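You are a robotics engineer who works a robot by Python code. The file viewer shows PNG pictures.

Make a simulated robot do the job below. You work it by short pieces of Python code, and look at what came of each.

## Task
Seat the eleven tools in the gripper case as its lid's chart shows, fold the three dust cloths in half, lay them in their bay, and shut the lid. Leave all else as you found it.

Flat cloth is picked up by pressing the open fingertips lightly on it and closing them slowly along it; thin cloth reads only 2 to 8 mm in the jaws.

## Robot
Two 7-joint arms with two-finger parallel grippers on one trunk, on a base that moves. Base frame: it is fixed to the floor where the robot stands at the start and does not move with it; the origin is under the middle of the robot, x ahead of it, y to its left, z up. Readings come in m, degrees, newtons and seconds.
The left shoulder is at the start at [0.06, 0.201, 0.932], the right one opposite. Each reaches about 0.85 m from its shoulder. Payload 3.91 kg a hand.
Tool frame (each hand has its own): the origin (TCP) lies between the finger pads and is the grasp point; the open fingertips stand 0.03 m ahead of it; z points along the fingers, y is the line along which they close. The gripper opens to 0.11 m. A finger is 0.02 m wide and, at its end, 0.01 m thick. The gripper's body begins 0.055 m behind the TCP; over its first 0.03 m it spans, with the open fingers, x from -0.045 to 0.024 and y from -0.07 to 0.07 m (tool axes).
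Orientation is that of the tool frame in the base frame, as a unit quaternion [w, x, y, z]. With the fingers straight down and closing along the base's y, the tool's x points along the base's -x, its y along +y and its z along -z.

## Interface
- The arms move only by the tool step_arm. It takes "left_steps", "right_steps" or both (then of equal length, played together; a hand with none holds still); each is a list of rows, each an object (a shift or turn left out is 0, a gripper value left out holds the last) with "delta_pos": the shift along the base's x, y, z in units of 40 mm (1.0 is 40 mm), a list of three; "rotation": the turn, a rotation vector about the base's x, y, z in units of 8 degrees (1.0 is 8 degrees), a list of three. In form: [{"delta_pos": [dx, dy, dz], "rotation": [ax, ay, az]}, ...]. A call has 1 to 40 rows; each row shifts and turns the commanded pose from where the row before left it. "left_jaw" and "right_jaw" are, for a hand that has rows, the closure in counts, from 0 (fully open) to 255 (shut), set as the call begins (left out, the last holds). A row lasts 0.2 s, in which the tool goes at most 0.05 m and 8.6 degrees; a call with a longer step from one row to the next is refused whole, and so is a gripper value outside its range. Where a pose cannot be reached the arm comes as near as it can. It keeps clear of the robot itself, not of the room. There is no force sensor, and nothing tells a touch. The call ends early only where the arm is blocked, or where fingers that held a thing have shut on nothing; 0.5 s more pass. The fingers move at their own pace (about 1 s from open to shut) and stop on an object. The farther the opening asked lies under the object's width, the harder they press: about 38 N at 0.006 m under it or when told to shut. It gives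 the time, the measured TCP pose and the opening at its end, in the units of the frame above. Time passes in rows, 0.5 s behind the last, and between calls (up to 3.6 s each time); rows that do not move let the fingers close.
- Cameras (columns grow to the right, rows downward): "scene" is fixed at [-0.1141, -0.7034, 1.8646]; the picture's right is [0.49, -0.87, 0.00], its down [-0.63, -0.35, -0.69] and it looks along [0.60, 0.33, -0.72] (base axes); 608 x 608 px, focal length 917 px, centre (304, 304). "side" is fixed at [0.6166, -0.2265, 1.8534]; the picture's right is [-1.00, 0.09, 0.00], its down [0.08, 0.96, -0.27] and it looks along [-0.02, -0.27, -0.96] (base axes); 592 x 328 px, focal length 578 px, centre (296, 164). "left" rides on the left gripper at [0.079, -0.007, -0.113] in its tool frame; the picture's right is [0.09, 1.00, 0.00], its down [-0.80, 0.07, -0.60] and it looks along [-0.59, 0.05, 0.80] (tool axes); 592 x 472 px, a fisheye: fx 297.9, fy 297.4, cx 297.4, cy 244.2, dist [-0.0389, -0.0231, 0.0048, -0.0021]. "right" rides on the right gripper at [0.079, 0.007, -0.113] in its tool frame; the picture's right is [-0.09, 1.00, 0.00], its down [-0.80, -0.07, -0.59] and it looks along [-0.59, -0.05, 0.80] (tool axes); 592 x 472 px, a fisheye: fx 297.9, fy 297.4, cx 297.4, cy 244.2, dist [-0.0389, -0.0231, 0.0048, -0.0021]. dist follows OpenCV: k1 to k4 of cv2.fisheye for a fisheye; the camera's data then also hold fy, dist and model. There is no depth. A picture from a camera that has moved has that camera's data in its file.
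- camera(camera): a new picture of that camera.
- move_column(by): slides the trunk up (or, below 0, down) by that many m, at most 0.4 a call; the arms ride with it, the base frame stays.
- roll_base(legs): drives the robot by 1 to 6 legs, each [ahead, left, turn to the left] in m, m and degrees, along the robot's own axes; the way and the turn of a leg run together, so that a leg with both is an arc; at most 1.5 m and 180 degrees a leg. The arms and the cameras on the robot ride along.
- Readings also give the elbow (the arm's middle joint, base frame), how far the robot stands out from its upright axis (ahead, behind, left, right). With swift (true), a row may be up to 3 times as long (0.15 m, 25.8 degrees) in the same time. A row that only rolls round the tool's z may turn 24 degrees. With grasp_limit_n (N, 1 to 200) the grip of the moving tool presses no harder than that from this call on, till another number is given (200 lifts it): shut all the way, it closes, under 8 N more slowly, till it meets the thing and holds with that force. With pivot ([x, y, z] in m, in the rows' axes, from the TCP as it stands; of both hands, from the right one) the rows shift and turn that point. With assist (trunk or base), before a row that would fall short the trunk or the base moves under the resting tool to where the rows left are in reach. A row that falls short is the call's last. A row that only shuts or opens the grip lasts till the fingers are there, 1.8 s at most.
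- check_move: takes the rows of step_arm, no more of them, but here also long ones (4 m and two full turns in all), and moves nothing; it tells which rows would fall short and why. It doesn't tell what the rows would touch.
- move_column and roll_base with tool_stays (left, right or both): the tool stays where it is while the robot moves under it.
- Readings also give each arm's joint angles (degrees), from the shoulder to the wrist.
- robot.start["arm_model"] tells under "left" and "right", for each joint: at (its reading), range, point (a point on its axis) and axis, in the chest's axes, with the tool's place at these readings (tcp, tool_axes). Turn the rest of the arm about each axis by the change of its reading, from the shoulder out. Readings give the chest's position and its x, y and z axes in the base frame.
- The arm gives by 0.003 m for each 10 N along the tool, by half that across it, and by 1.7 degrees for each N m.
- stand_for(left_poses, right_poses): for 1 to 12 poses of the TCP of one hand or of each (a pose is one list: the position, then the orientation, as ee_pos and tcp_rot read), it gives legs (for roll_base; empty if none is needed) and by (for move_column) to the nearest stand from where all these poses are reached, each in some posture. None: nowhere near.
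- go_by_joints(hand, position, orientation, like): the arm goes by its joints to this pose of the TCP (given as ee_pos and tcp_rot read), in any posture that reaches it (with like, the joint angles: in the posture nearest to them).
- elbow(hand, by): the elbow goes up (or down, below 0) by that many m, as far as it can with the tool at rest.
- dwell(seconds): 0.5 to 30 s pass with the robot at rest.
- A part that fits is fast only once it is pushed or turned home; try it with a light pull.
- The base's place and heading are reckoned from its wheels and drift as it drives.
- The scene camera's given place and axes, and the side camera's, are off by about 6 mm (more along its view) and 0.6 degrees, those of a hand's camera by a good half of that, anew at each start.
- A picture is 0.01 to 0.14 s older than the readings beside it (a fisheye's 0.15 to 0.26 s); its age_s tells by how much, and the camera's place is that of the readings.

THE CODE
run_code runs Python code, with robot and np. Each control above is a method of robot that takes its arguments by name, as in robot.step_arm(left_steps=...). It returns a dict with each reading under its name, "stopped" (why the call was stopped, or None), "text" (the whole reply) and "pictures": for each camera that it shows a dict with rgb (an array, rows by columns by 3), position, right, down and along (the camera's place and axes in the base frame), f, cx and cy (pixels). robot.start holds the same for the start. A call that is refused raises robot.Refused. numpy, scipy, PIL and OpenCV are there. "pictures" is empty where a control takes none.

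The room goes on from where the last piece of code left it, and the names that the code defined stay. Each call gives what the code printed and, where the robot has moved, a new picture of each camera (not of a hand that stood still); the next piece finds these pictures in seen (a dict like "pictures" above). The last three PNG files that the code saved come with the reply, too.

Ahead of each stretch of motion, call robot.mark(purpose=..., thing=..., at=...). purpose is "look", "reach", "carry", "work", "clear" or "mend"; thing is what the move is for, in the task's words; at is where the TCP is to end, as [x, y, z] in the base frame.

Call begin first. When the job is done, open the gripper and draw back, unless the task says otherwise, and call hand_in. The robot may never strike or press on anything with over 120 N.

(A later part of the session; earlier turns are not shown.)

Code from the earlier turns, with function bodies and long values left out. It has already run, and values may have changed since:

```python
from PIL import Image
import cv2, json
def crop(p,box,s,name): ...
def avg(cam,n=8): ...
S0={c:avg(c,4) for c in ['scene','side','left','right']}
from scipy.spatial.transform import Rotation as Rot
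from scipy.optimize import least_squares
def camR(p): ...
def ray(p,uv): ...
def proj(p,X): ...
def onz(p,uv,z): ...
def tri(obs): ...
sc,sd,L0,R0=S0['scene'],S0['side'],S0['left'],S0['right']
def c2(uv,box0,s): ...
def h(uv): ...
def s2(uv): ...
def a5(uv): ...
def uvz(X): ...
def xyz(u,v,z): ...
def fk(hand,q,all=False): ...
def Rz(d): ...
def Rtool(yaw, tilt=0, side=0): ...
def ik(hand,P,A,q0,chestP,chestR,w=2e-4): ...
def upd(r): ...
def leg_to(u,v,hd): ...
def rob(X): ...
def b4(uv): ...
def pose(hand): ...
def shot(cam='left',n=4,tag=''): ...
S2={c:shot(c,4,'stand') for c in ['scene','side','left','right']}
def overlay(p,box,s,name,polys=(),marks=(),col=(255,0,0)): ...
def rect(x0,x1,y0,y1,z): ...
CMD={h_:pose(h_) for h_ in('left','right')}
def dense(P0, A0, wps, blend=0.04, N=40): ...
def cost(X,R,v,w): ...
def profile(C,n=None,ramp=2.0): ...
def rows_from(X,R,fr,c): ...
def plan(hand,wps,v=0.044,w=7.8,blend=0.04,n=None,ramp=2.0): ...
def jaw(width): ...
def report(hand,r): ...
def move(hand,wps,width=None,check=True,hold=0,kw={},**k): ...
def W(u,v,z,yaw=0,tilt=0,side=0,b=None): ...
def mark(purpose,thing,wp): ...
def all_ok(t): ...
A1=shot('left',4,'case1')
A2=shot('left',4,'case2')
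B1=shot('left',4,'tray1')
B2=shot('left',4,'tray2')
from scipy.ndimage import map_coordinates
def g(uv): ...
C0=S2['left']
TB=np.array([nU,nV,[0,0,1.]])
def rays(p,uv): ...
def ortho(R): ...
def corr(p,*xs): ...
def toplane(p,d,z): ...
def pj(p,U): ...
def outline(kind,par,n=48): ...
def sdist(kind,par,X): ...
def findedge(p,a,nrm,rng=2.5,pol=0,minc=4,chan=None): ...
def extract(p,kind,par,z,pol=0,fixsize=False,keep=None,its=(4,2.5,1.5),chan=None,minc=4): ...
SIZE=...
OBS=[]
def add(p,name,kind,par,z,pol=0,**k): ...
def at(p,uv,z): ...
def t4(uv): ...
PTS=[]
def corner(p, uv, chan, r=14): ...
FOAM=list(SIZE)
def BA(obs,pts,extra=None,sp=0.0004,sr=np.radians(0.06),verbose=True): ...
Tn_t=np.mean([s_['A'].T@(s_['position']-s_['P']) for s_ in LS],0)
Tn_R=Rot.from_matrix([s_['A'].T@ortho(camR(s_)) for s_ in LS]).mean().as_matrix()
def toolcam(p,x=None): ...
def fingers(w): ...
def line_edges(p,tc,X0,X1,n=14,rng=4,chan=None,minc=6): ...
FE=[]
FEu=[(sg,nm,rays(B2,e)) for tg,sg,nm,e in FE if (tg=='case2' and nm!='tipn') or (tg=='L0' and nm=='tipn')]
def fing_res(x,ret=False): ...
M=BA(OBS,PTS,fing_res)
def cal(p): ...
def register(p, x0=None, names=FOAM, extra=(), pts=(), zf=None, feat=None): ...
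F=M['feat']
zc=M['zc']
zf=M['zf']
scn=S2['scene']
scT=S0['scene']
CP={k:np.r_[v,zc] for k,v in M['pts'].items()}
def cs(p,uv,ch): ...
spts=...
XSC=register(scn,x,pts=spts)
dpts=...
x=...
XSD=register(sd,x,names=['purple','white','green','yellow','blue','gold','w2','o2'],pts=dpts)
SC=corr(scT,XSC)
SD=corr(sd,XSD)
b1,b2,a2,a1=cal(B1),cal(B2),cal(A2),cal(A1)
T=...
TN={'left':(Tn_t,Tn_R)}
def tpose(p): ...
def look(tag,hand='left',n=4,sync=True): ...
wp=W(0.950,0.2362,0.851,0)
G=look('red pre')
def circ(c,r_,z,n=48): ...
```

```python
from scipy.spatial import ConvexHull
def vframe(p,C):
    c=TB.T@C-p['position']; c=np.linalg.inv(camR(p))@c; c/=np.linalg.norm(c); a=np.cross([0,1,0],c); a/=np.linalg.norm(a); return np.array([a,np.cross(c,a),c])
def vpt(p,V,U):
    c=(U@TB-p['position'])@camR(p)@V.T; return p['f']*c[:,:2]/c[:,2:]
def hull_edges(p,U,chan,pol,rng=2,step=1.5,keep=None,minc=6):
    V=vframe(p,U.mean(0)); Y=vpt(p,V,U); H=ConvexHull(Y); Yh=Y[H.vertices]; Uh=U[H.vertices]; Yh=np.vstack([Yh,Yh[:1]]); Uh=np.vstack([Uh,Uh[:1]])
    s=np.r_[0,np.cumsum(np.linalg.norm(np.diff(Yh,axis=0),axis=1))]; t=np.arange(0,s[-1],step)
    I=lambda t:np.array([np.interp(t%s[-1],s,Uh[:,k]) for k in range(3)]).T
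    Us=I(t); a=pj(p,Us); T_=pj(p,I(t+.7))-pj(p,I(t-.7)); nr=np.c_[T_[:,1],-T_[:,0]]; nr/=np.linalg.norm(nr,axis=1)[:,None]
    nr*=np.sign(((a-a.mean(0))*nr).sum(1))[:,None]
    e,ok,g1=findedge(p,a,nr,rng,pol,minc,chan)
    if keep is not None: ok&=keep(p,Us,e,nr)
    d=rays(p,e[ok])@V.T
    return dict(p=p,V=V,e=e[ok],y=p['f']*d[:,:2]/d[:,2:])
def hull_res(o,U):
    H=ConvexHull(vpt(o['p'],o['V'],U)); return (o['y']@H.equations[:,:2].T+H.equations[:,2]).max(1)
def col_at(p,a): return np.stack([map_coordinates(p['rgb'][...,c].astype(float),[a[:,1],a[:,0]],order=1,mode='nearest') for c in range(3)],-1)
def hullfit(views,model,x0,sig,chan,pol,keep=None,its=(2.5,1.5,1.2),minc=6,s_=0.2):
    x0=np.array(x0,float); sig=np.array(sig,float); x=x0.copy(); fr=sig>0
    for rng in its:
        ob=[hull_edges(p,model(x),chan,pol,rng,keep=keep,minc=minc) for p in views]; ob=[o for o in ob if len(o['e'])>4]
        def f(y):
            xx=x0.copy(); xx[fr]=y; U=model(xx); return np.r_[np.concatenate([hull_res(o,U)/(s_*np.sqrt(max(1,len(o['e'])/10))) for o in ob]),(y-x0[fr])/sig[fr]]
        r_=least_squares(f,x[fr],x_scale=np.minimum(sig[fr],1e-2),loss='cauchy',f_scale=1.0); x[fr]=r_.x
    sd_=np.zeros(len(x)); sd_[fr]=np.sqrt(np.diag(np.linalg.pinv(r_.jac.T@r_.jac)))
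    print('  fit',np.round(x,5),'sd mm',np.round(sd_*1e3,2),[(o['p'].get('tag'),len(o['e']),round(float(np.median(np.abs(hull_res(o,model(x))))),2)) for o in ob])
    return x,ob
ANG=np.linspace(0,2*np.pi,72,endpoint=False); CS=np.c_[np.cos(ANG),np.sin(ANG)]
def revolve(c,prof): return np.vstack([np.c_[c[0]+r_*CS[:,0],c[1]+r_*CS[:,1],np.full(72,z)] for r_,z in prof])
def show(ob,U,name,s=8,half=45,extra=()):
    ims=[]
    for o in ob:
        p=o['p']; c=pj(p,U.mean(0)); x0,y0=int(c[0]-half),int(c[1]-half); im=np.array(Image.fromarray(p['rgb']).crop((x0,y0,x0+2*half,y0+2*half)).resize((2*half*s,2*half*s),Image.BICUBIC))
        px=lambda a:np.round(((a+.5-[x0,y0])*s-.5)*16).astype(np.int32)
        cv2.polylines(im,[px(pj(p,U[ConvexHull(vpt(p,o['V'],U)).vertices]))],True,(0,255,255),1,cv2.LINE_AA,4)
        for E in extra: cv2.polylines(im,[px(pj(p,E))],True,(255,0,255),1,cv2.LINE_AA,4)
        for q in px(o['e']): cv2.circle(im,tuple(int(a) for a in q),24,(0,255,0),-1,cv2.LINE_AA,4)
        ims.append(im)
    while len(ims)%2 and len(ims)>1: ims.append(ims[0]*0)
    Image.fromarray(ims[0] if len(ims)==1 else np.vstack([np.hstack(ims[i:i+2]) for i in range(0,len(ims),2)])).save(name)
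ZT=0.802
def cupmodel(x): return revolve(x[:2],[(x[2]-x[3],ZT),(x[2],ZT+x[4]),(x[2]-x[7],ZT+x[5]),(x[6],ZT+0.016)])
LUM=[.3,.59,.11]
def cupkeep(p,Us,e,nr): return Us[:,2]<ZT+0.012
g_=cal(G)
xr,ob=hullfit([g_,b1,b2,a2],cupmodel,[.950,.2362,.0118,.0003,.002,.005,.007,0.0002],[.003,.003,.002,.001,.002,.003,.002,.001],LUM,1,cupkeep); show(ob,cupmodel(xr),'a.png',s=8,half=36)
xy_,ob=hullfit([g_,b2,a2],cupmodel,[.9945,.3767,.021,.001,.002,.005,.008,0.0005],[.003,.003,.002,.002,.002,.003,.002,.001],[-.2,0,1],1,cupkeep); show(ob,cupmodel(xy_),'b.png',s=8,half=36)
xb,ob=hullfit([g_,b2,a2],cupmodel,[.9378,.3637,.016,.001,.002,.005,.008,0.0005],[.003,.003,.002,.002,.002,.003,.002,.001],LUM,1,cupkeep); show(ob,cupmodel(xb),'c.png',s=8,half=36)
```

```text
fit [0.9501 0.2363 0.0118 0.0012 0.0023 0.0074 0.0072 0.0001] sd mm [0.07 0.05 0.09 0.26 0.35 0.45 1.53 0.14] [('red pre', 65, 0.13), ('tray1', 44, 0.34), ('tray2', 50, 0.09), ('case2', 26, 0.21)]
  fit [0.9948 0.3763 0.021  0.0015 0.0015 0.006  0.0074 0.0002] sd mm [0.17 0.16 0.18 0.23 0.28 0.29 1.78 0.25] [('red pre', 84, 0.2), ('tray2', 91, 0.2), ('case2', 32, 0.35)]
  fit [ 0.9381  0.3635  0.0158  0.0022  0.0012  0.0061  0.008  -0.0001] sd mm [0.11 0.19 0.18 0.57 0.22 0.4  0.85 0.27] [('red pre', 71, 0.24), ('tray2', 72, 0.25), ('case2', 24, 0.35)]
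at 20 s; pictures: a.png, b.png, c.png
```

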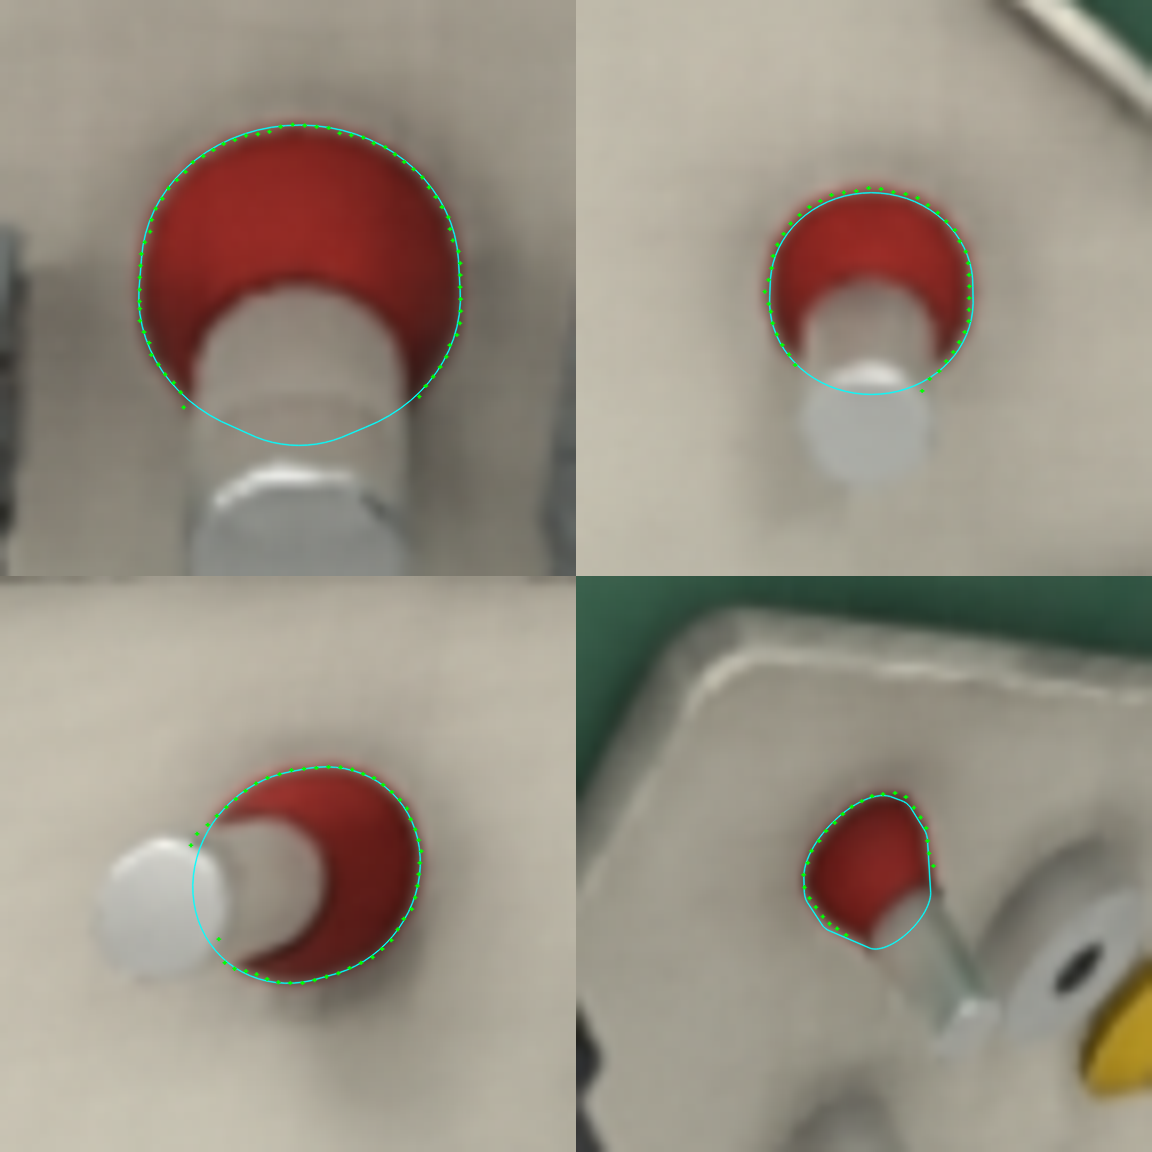

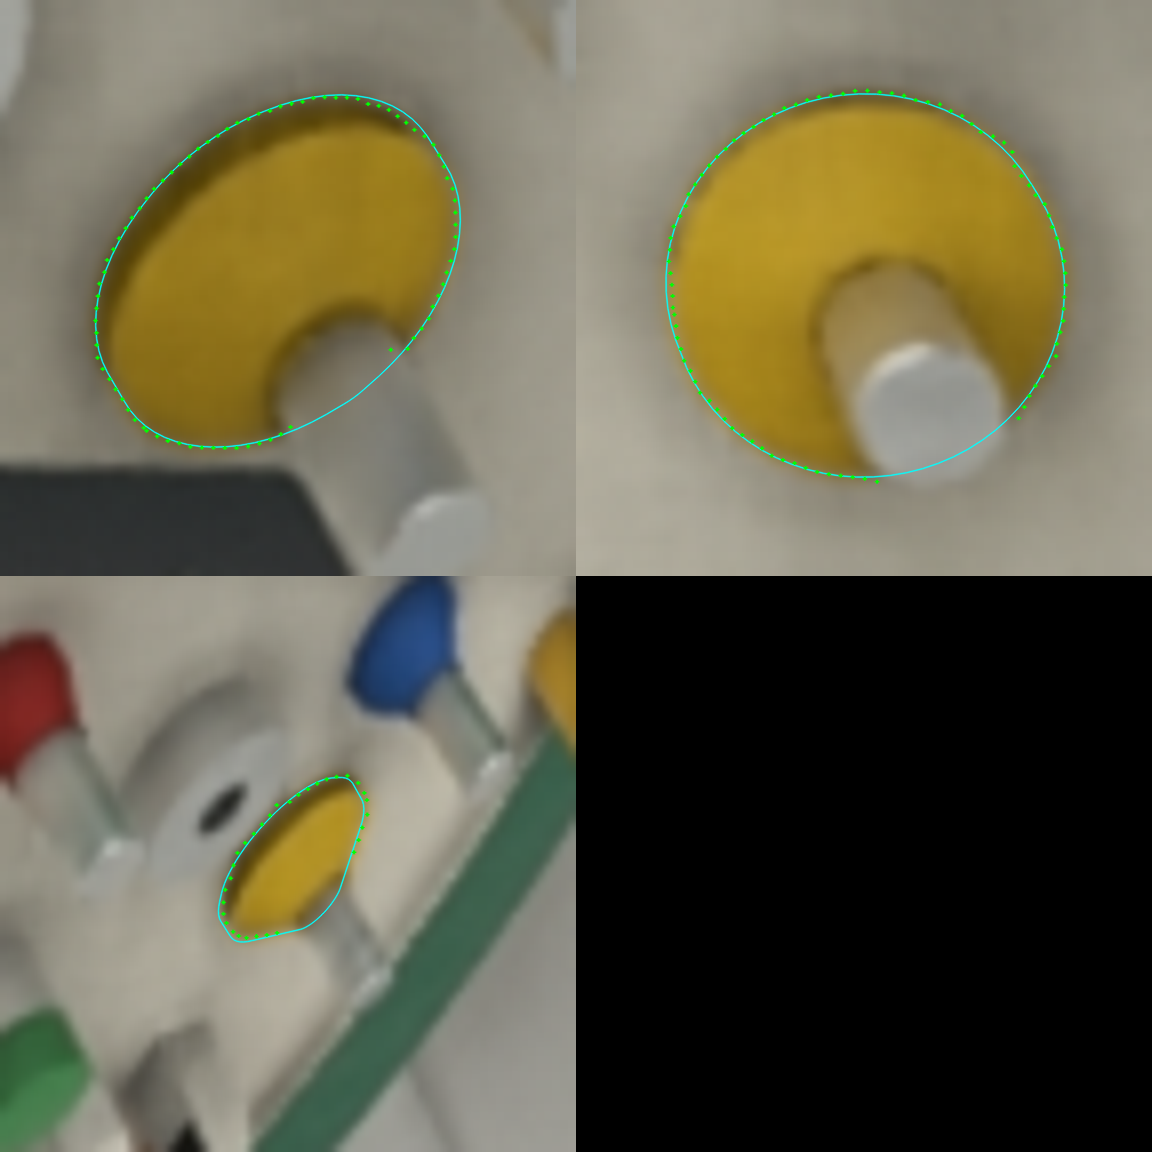

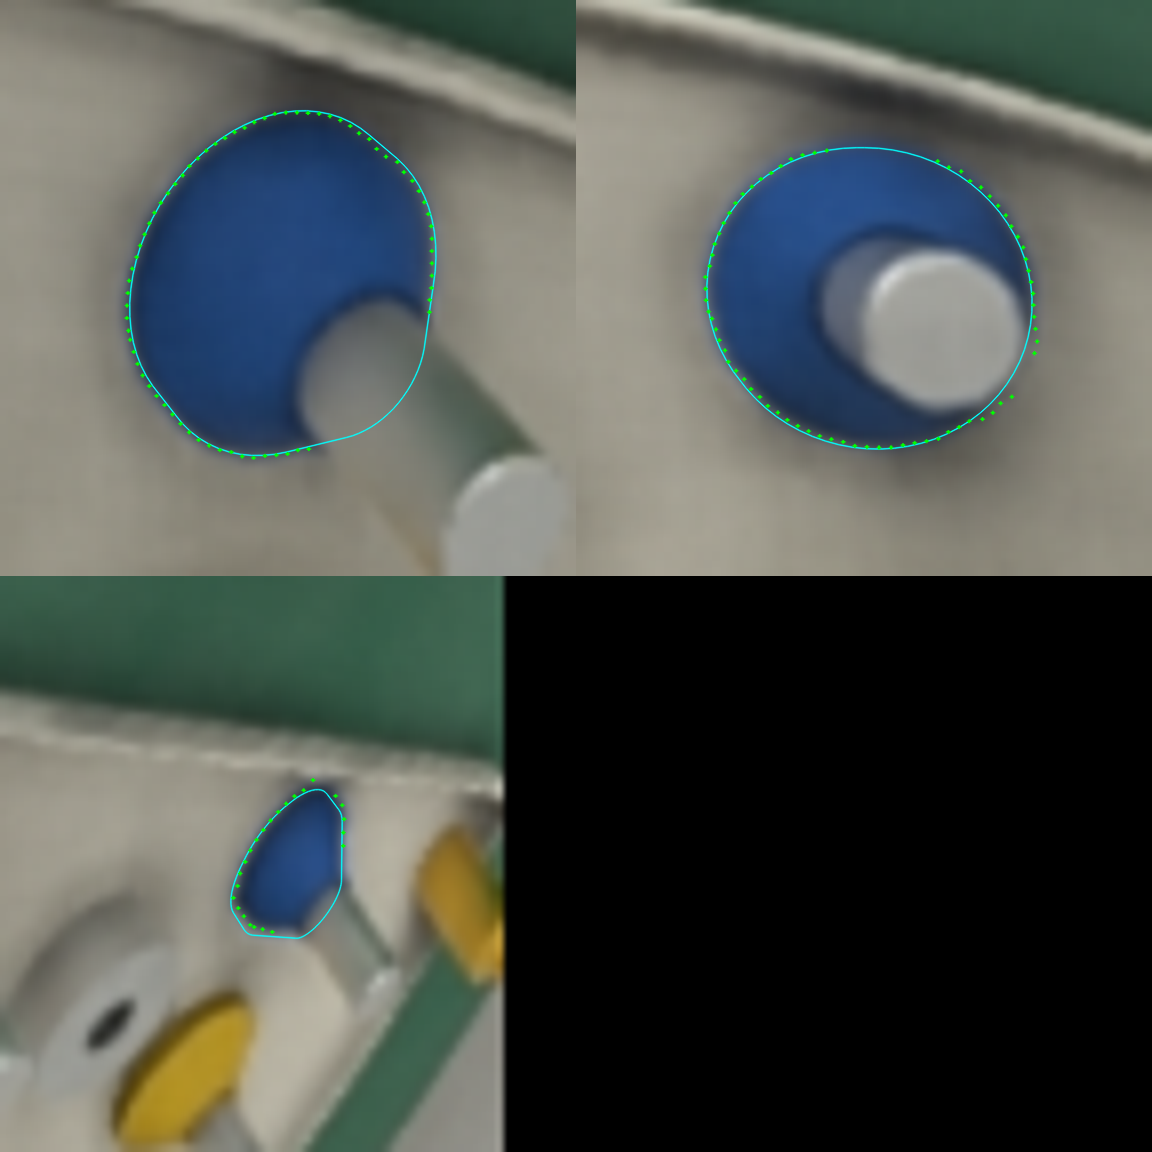

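```python
def grip(hand,width=0,force=None,n=1):
    a={hand+'_steps':[{'delta_pos':[0,0,0]}]*n,hand+'_jaw':jaw(width)}
    if force: a['grasp_limit_n']=force
    r=upd(robot.step_arm(**a)); report(hand,r); return r
r=grip('left',0,12); H=look('red held')
xh,ob=hullfit([cal(H)],cupmodel,xr,[.003,.003,0,0,0,0,0,0],LUM,1,lambda p,U,e,n:(U[:,2]<ZT+.009)&(U[:,0]<.947)); show(ob,cupmodel(xh),'a.png',s=8,half=60)
xg,ob=hullfit([g_],cupmodel,xr,[.003,.003,0,0,0,0,0,0],LUM,1,lambda p,U,e,n:(U[:,2]<ZT+.009)&(U[:,0]<.947))
c0=cal(C0)
crop(C0,(300,80,560,300),5.5,'b.png'); crop(SC,(250,120,608,540),3.4,'c.png')
```

```text
left t=22.3 uvz=[0.9501 0.2358 0.8519] err_mm=[-0.   0.   1.3] rot=[-0.11  0.1   0.07] w=0.013 q=[41.3, 42.4, -20.9, 88.4, 4.8, 34.4, -1.8] chest=[0.3324, 0.0939, 1.1319] stop=None {"left joints allow a turn about the tool's z of": [210.0, -210.0]}
  [red held] cam-pose uvz=[0.9498 0.2358 0.8519] err_mm=[-0.29  0.04  1.33] rot=[-0.09  0.12  0.01]
  fit [0.9501 0.2358 0.0118 0.0012 0.0023 0.0074 0.0072 0.0001] sd mm [0.06 0.07 0.   0.   0.   0.   0.   0.  ] [('red held', 34, 0.11)]
  fit [0.9503 0.2364 0.0118 0.0012 0.0023 0.0074 0.0072 0.0001] sd mm [0.06 0.07 0.   0.   0.   0.   0.   0.  ] [('red pre', 34, 0.1)]
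at 22 s; pictures: scene, left, side, a.png, b.png, c.png
```

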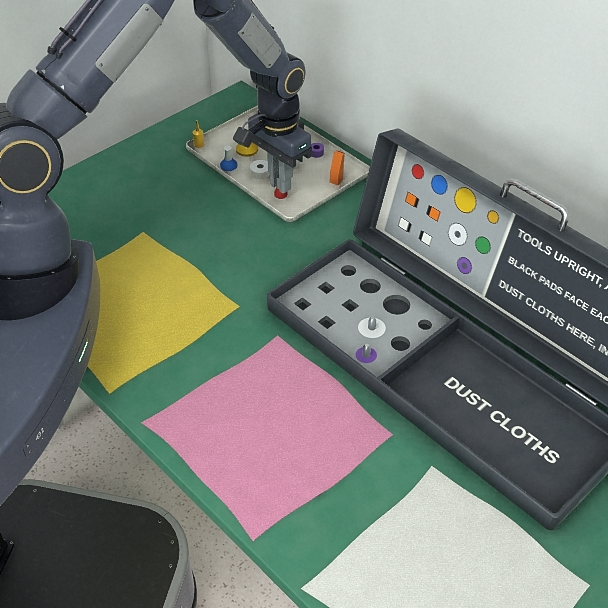

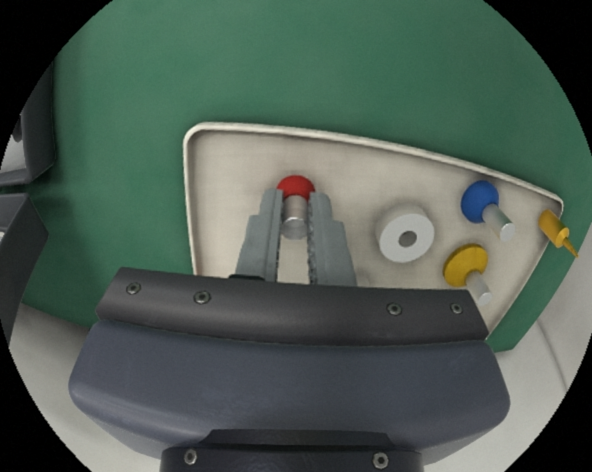

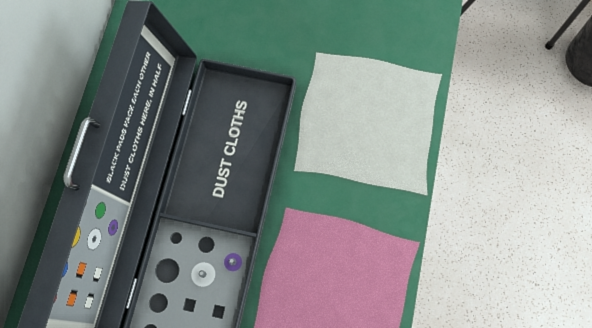

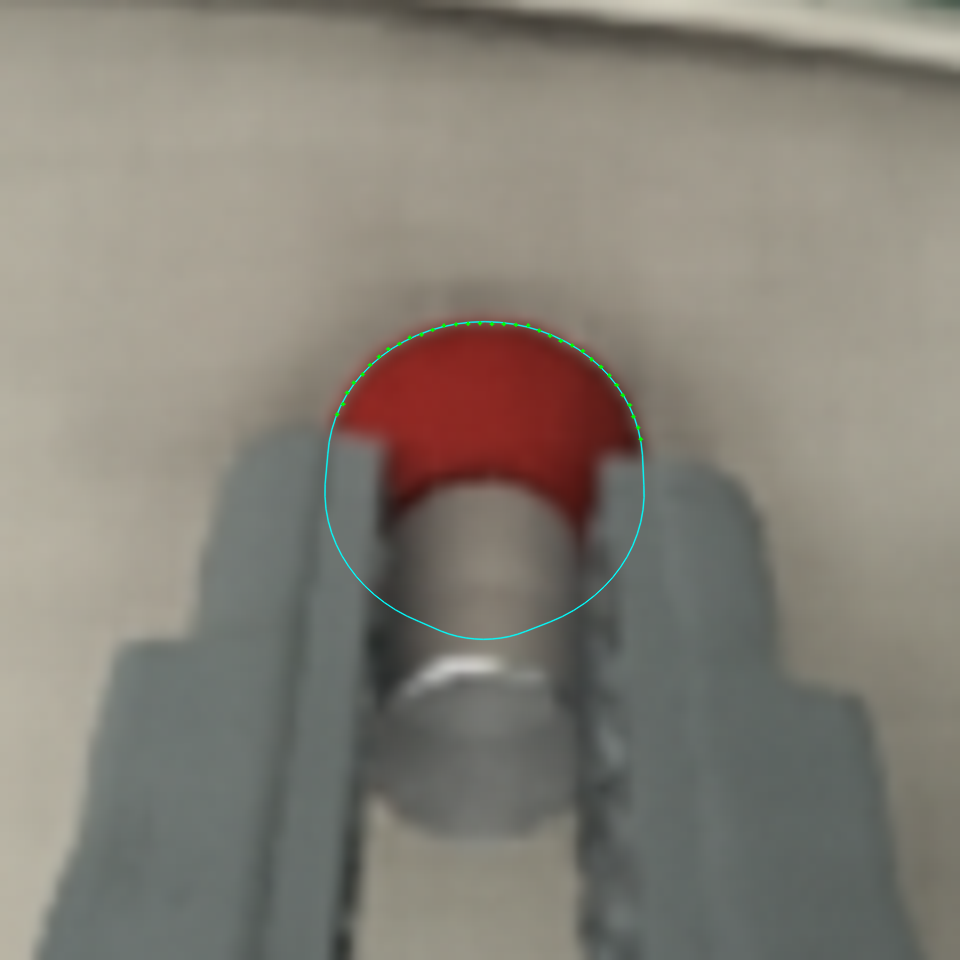

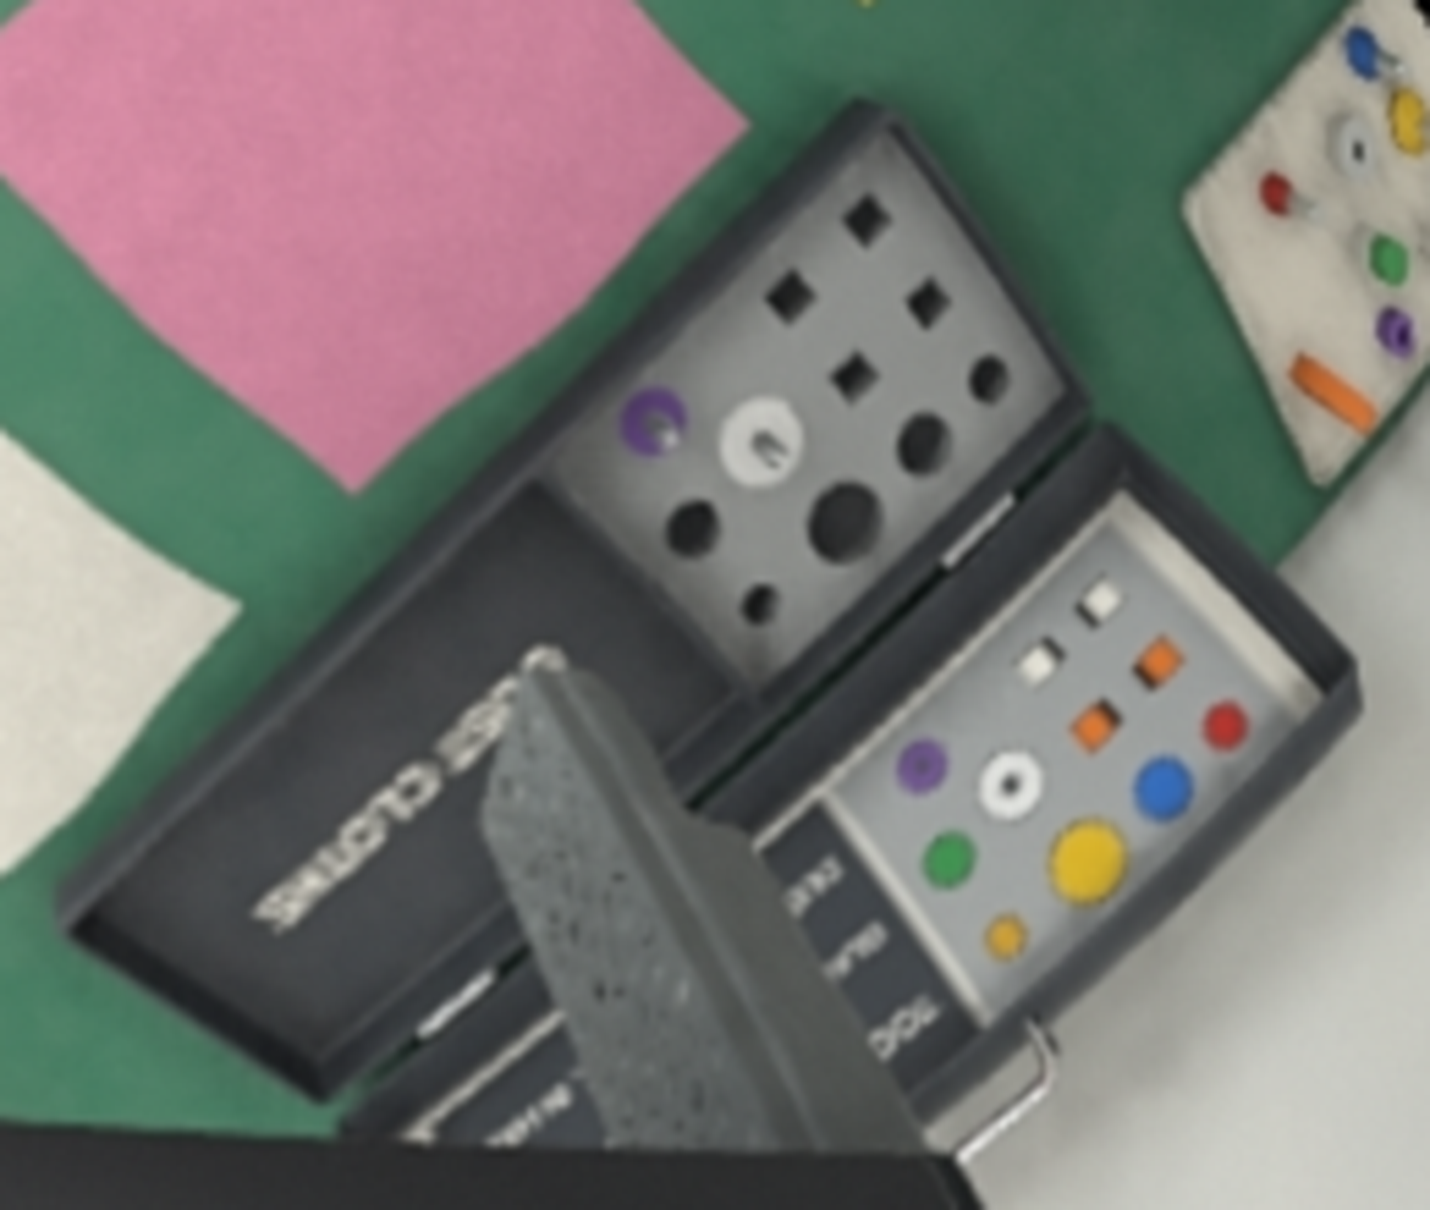

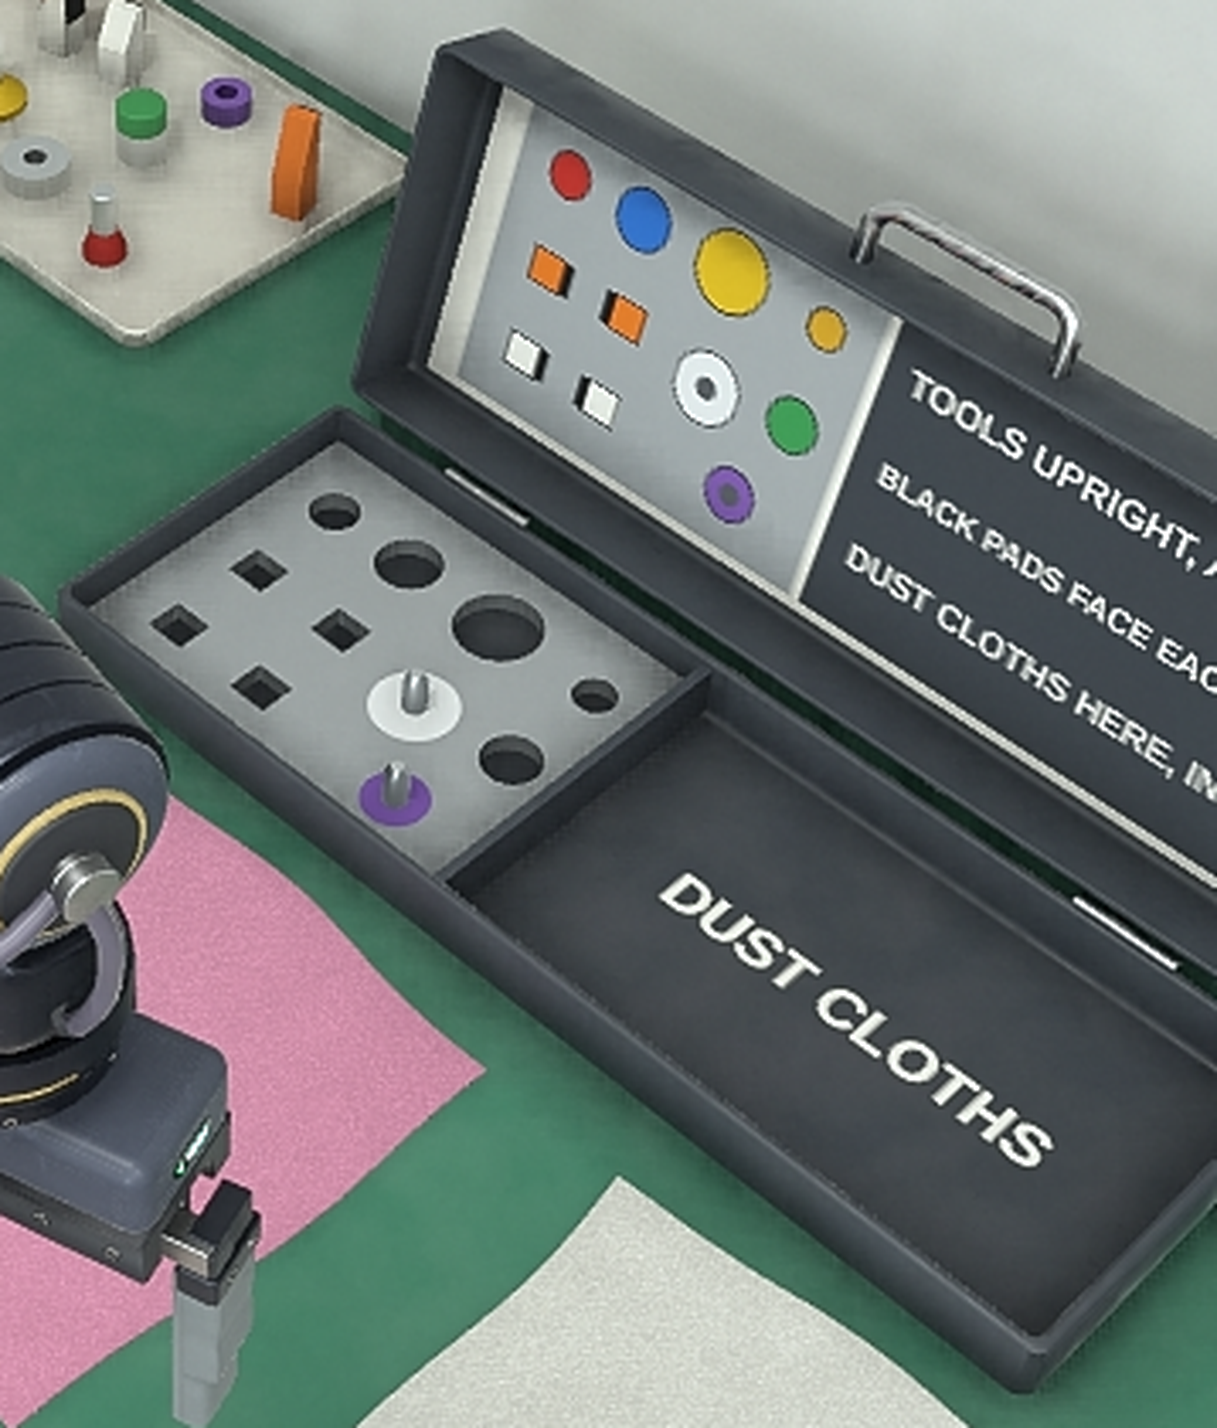

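```python
def k55(uv): return c2(uv,(300,80),5.5)
def s34(uv): return c2(uv,(250,120),3.4)
def d4(uv): return c2(uv,(0,0),4)
T={'lid rim top-left':[(c0,k55((1352,662))),(SC,s34((440,52)))],'lid back top-left':[(c0,k55((1362,712))),(SC,s34((503,29)))],'lid rim bot-left':[(c0,k55((1106,425))),(SC,s34((353,388))),(a1,g((1280,503)))],
'case far-left':[(c0,k55((1088,402))),(SC,s34((335,410))),(a1,g((1262,470)))],'case near-left':[(SC,s34((62,595))),(a2,g((1190,165))),(a1,g((1042,78)))],'div near':[(SC,s34((443,880))),(a2,g((267,131))),(SD,d4((1025,941)))],'div far':[(SC,s34((708,672))),(SD,d4((641,857)))],
'case near-right':[(SC,s34((1040,1352))),(SD,d4((1178,318))),(c0,k55((62,932)))],'case far-right':[(SD,d4((806,242))),(c0,k55((325,1100)))],
'hinge1 L':[(SC,s34((447,471))),(SD,d4((509,1231))),(a2,g((827,734)))],'hinge1 R':[(SC,s34((527,522))),(SD,d4((543,1116))),(a2,g((670,724)))],'hinge2 L':[(SC,s34((1075,901))),(SD,d4((734,459))),(c0,k55((492,975)))],'hinge2 R':[(SC,s34((1177,967))),(SD,d4((762,360))),(c0,k55((421,1033)))],
'handle L foot':[(SC,s34((860,258))),(SD,d4((308,752))),(c0,k55((1033,1020)))],'handle R foot':[(SC,s34((1061,372))),(SD,d4((395,502)))],'handle L bend':[(SC,s34((885,211))),(SD,d4((268,722))),(c0,k55((1048,1075)))],'handle R bend':[(SC,s34((1066,310))),(SD,d4((350,480)))]}
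GEO={}
for k,o in T.items(): X,e=tri(o); GEO[k]=uvz(X); print(k,uvz(X),e)
print('wall',uvz(onz(SC,s2((484,161)),.799)),uvz(onz(b2,g((100,597)),.799)),uvz(onz(b2,g((600,705)),.799)),uvz(onz(b1,g((200,520)),.799)))
def inhand(p,U):  # table-frame point -> tool frame
    P,A=tpose(p); return A.T@(TB.T@np.asarray(U)-P)
held=inhand(H,[xh[0],xh[1],ZT]); print('held',held)
```

```text
lid rim top-left [0.9822 0.0433 1.0158] [array([-0.3, -0.2]), array([ 0.1, -0.6])]
lid back top-left [1.0253 0.043  1.0067] [array([-0.1, -0.1]), array([ 0.1, -0.3])]
lid rim bot-left [0.9348 0.0428 0.8428] [array([-0. , -0.1]), array([ 0.3, -0.6]), array([-0.6, -0.5])]
case far-left [0.9227 0.0432 0.8351] [array([-0.2, -0.3]), array([ 0.2, -0.2]), array([0. , 0.4])]
case near-left [0.7453 0.0454 0.8322] [array([ 0.4, -0.3]), array([-1.7,  0.1]), array([ 0.3, -1.5])]
div near [ 0.7454 -0.1883  0.831 ] [array([-0.9,  0.1]), array([-0.1,  0.1]), array([-0.4, -0.6])]
div far [ 0.9207 -0.1899  0.8293] [array([-0.2,  0.1]), array([-0.1, -0.2])]
case near-right [ 0.7396 -0.4949  0.8307] [array([-0.4, -0.5]), array([-0.4, -0.8]), array([-0.2, -0.5])]
case far-right [ 0.9222 -0.4958  0.8285] [array([-0.1,  0.3]), array([-0.1,  0.1])]
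hinge1 L [ 0.932  -0.0218  0.8318] [array([ 0.1, -0. ]), array([0.1, 0. ]), array([ 0.1, -0. ])]
hinge1 R [ 0.9316 -0.0715  0.8327] [array([-0.5,  0.1]), array([-0.3, -0.3]), array([-0.2,  0. ])]
hinge2 L [ 0.9274 -0.3811  0.8315] [array([-0.1, -0.2]), array([-0.1, -0.3]), array([-0. , -0.2])]
hinge2 R [ 0.9267 -0.4307  0.8323] [array([-0.3,  0.3]), array([-0.2,  0.2]), array([-0.1,  0.3])]
handle L foot [ 1.0031 -0.1763  1.0137] [array([-0.1, -0.5]), array([-0.3,  0.3]), array([-0.5,  0.1])]
handle R foot [ 1.0005 -0.2779  1.0146] [array([-0.7,  0.3]), array([-0.4, -0.6])]
handle L bend [ 1.0092 -0.1816  1.038 ] [array([ 0.9, -0.3]), array([ 0.7, -0.4]), array([ 0.4, -0.6])]
handle R bend [ 1.0052 -0.2731  1.0429] [array([ 1.1, -0.4]), array([0.7, 0.8])]
wall [1.1481 0.5647 0.799 ] [ 1.1393 -0.0162  0.799 ] [1.1471 0.2869 0.799 ] [1.1399 0.0363 0.799 ]
held [-0.0003  0.0001  0.0499]
at 22 s; pictures: none, as the robot has not moved
```

```python
def put(U,A,hd): return (TB.T@np.asarray(U,float)-A@hd,A)
def moved(p,Hs,U):
    # points U (table frame, as seen in shot Hs) carried along with the hand to shot p
    P0_,A0=tpose(Hs); P1,A1_=tpose(p); return (((U@TB-P0_)@A0)@A1_.T+P1)@TB.T
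def back(p,Hs):
    # shot p, re-posed as if the hand stood as in shot Hs (to fit the held thing in Hs's frame)
    q=cal(Hs); q=dict(q); q['rgb']=p['rgb']; q.pop('spl',None); q['tag']=p['tag']; return q
def foamfix(p,names,near=None,showit=None):
    # shift (du,dv,dz,dyaw) of the pockets as seen in this shot, against the map
    q=cal(p); ob=[]
    for k in names:
        o=extract(q,SIZE[k][0],M['feat'][k],M['zf'],SIZE[k][2],its=(2,1.2),fixsize=True)
        if o and o['n']>=14:
            ob.append((k,o)); print('   ',k,o['n'],np.round((o['par'][:2]-M['feat'][k][:2])*1e3,2),round(o['rms'],2))
    return ob
A_=Rtool(0); tgt=np.r_[F['red'][:2],zf+0.004]; wp=put(tgt,A_,held); mark('carry','red suction cup',put(np.r_[F['red'][:2],.804],A_,held))
r=move('left',[W(.950,.236,.90,0,b=.03),W(.885,.09,.90,0,b=.05),(wp[0]+[0,0,.033],A_,.025),wp],hold=2)
V1=look('red hover')
ob=foamfix(V1,['red','blue','yellow','o1','o2','w1','w2','white'])
xh2,o2_=hullfit([back(V1,H)],cupmodel,xh,[.003,.003,0,0,0,0,0,0],[1,-.5,-.5],-1,lambda p,U,e,n:(U[:,2]<ZT+.009)&(U[:,0]<.947))
print('cup bottom',moved(V1,H,np.array([[xh[0],xh[1],ZT]])),'hole',F['red'])
overlay(cal(V1),(230,130,370,270),8,'a.png',[circ(F['red'],F['red'][2],zf),moved(V1,H,circ(xh,xh[2],ZT+.0023)@TB.T)@TB])
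```

```text
left t=24.6 uvz=[0.8865 0.0085 0.8677] err_mm=[-0.4 -0.2 -0.5] rot=[-0.15 -0.21  0.12] w=0.013 q=[9.3, 49.4, -26.0, 88.3, 2.4, 36.1, 29.6] chest=[0.3321, 0.0933, 1.1319] stop=None {"left joints allow a turn about the tool's z of": [240.0, -180.0]}
  [red hover] cam-pose uvz=[0.8863 0.0084 0.8677] err_mm=[-0.55 -0.3  -0.58] rot=[-0.06 -0.21  0.07]
    red 27 [ 0.11 -0.75] 0.16
    blue 48 [ 0.19 -0.77] 0.14
    yellow 48 [ 0.05 -0.73] 0.13
    o1 48 [ 0.15 -0.65] 0.18
    o2 48 [ 0.07 -0.5 ] 0.14
    w1 47 [ 0.16 -0.44] 0.17
    w2 44 [ 0.1  -0.32] 0.16
    white 48 [-0.1  -0.69] 0.13
  fit [0.9498 0.2356 0.0118 0.0012 0.0023 0.0074 0.0072 0.0001] sd mm [0.06 0.07 0.   0.   0.   0.   0.   0.  ] [('red hover', 34, 0.1)]
cup bottom [[0.8868 0.0084 0.8177]] hole [0.8872 0.0087 0.0125]
at 25 s; pictures: scene, left, side, a.png
```

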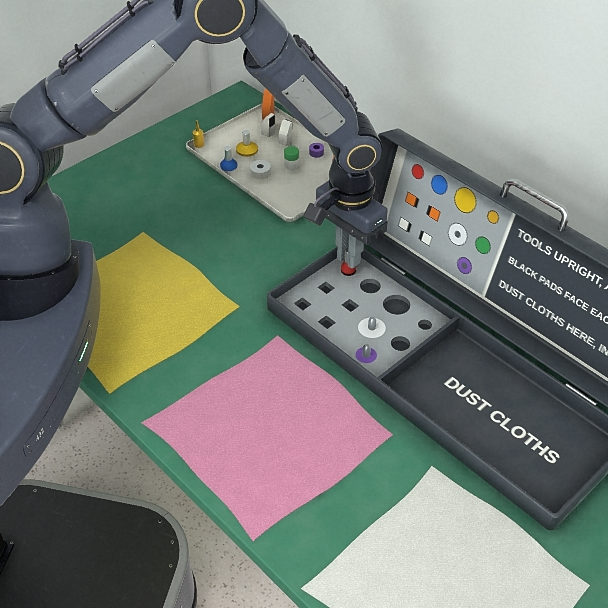

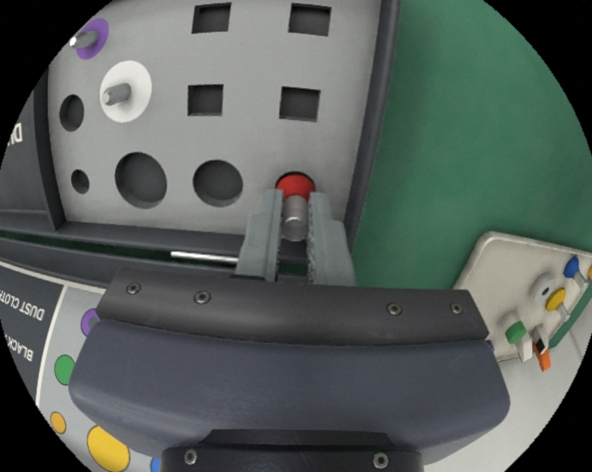

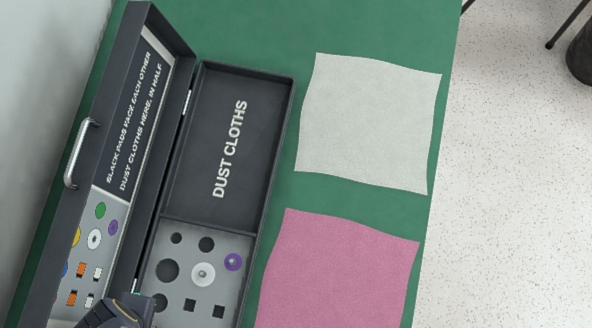

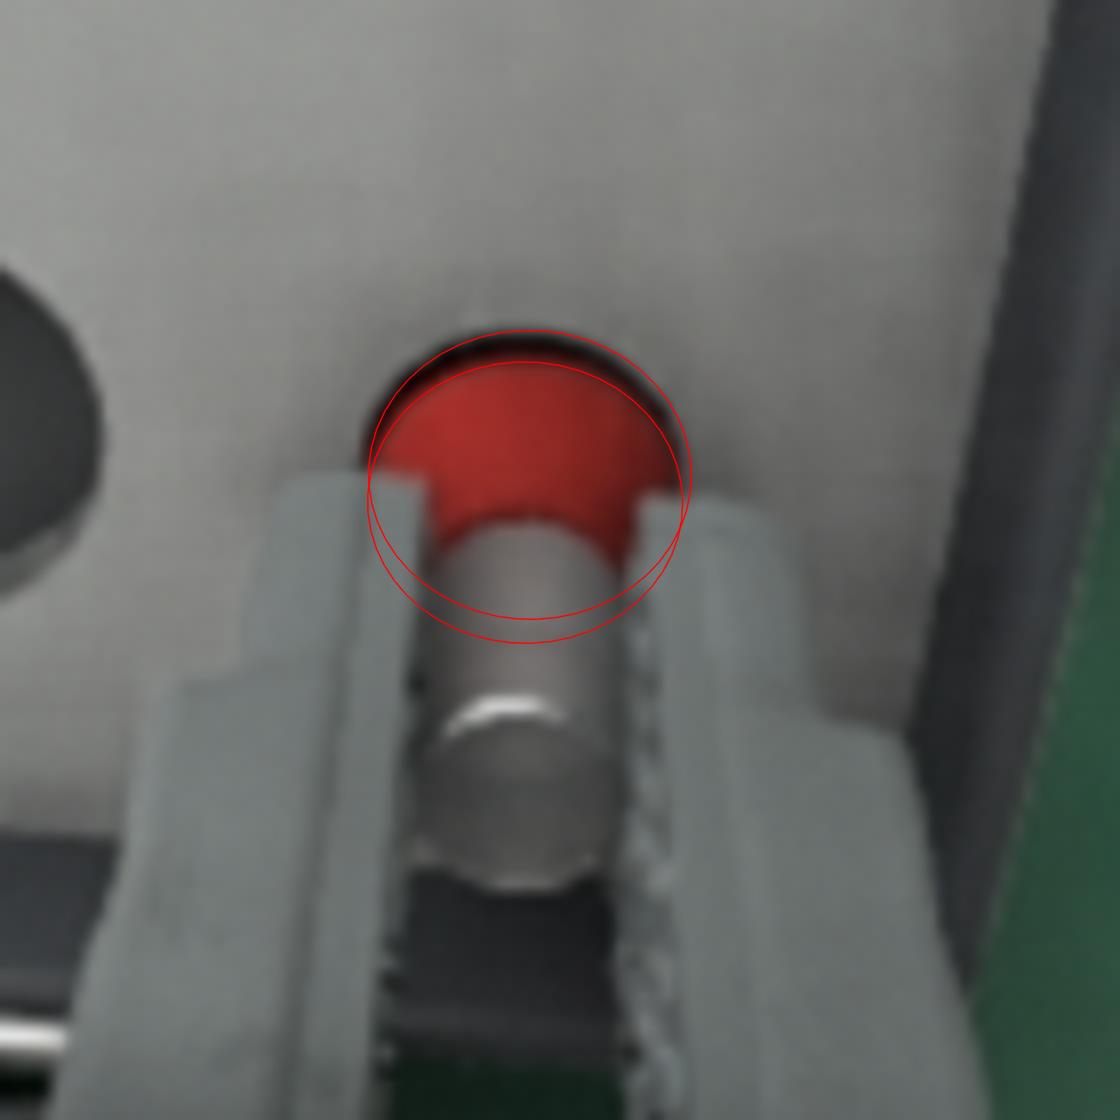

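```python
q=cal(V1)
for k in ['blue','yellow']:
    o=[o for n_,o in ob if n_==k][0]; c=o['par']; a=np.radians(np.linspace(-75,-25,12)); zs=np.arange(0.798,0.8125,0.0002)
    prof=np.array([col_at(q,pj(q,np.c_[c[0]+c[2]*np.cos(a),c[1]+c[2]*np.sin(a),np.full(12,z)])).mean() for z in zs]); gr=np.gradient(prof); print(k,zs[np.argmax(gr[:-12])],np.round(prof[::4]))
for k,o in ob:
    o=extract(q,SIZE[k][0],o['par'],zf,SIZE[k][2],its=(1.2,)); 
    if k!='red': o['shot']=V1;o['name']=k;OBS.append(o)
M=BA(OBS,PTS,fing_res); F=M['feat']; zf=M['zf']
```

```text
blue 0.8049999999999993 [47. 46. 46. 45. 45. 44. 44. 45. 46. 48. 50. 51. 51. 52. 52. 52. 52. 51. 53.]
yellow 0.8049999999999993 [54. 53. 52. 51. 50. 49. 48. 48. 49. 50. 51. 52. 53. 53. 54. 55. 56. 57. 57.]
cost 213.9 cam rot deg [ 0.6771  0.0295 -0.0995] +- [0.0696 0.0688 0.0493] t mm [ 2.1233  1.5381 -0.1023] +- [0.2136 0.3358 0.7129] zf 0.8144326478837312 0.0008761841367470595 zc 0.8002912474522232
   case1 [-0.01  0.02 -0.06] [ 0.31 -0.53  0.12]
   case2 [-0.   -0.08  0.09] [-0.28  0.09 -0.04]
   tray2 [ 0.02 -0.02  0.02] [ 0.01 -0.09 -0.12]
   tray1 [ 0.03 -0.03 -0.03] [-0.35 -0.05 -0.26]
   stand [-0.01  0.03  0.01] [ 0.07  0.09 -0.11]
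   red hover [ 0.03  0.09 -0.03] [ 0.2  -0.06  0.08]
   purple [ 0.7759 -0.1349  0.0159]
   white [ 0.8221 -0.1035  0.0211]
   green [ 0.8295 -0.1553  0.0144]
   yellow [ 0.8859 -0.0971  0.0214]
   blue [ 0.8866 -0.0403  0.0164]
   red [0.8872 0.0086 0.0124]
   gold [ 0.8852 -0.1558  0.0103]
   w1 [ 0.7815  0.0068  0.0096  0.0106 -0.011 ]
   w2 [ 0.7809 -0.0471  0.0096  0.0105 -0.0104]
   o1 [ 0.8333  0.0062  0.0096  0.0106 -0.0123]
   o2 [ 0.8328 -0.0477  0.0096  0.0105 -0.0114]
   t_greyh [0.9677 0.3091 0.0062 0.8161]
   t_purh [1.0809 0.2785 0.006  0.8178]
   t_green [1.0238 0.2846 0.0139 0.8343]
   t_redb [0.9503 0.236  0.012  0.8039]
   t_yelb [0.995  0.3768 0.0214 0.8037]
   t_blueb [0.9378 0.3634 0.016  0.8067]
at 25 s; pictures: none, as the robot has not moved
```

```python
ZH=0.805
def insert(du,dv,dz,dyaw=0,hand='left',first=0.002,v=0.005,hold=1,pivot=None):
    P,A=CMD[hand]; A2_=Rz(dyaw)@A; d=xyz(du,dv,0)
    if pivot is not None: d=d+(A@pivot-A2_@pivot)
    return move(hand,[(P+d+[0,0,-first],A2_,0),(P+d+[0,0,dz],A2_)],v=v,ramp=1.5,hold=hold)
r=insert(0.0007,-0.00035,ZH-0.8177)
I1=look('red in')
ob=foamfix(I1,['blue','o1'])
print('cup bottom if unmoved',moved(I1,H,np.array([[xh[0],xh[1],ZT]])))
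def pair(ps,box,s,name):
    Image.fromarray(np.hstack([np.array(Image.fromarray(p['rgb']).crop(box).resize((int((box[2]-box[0])*s),int((box[3]-box[1])*s)),Image.BICUBIC)) for p in ps])).save(name)
pair([V1,I1],(250,150,345,260),8,'a.png')
```

```text
left t=26.0 uvz=[0.8879 0.0081 0.8549] err_mm=[ 0.8  0.  -0.1] rot=[-0.03 -0.03  0.05] w=0.013 q=[10.3, 51.1, -25.5, 87.5, 2.7, 35.1, 29.3] chest=[0.3322, 0.0933, 1.1319] stop=None {"left joints allow a turn about the tool's z of": [240.0, -180.0]}
  [red in] cam-pose uvz=[0.8875 0.0079 0.8548] err_mm=[ 0.52 -0.09 -0.15] rot=[-0.    0.04 -0.01]
    blue 48 [ 0.28 -0.39] 0.15
    o1 47 [ 0.44 -0.51] 0.2
cup bottom if unmoved [[0.888  0.0079 0.8049]]
at 26 s; pictures: scene, left, side, a.png
```

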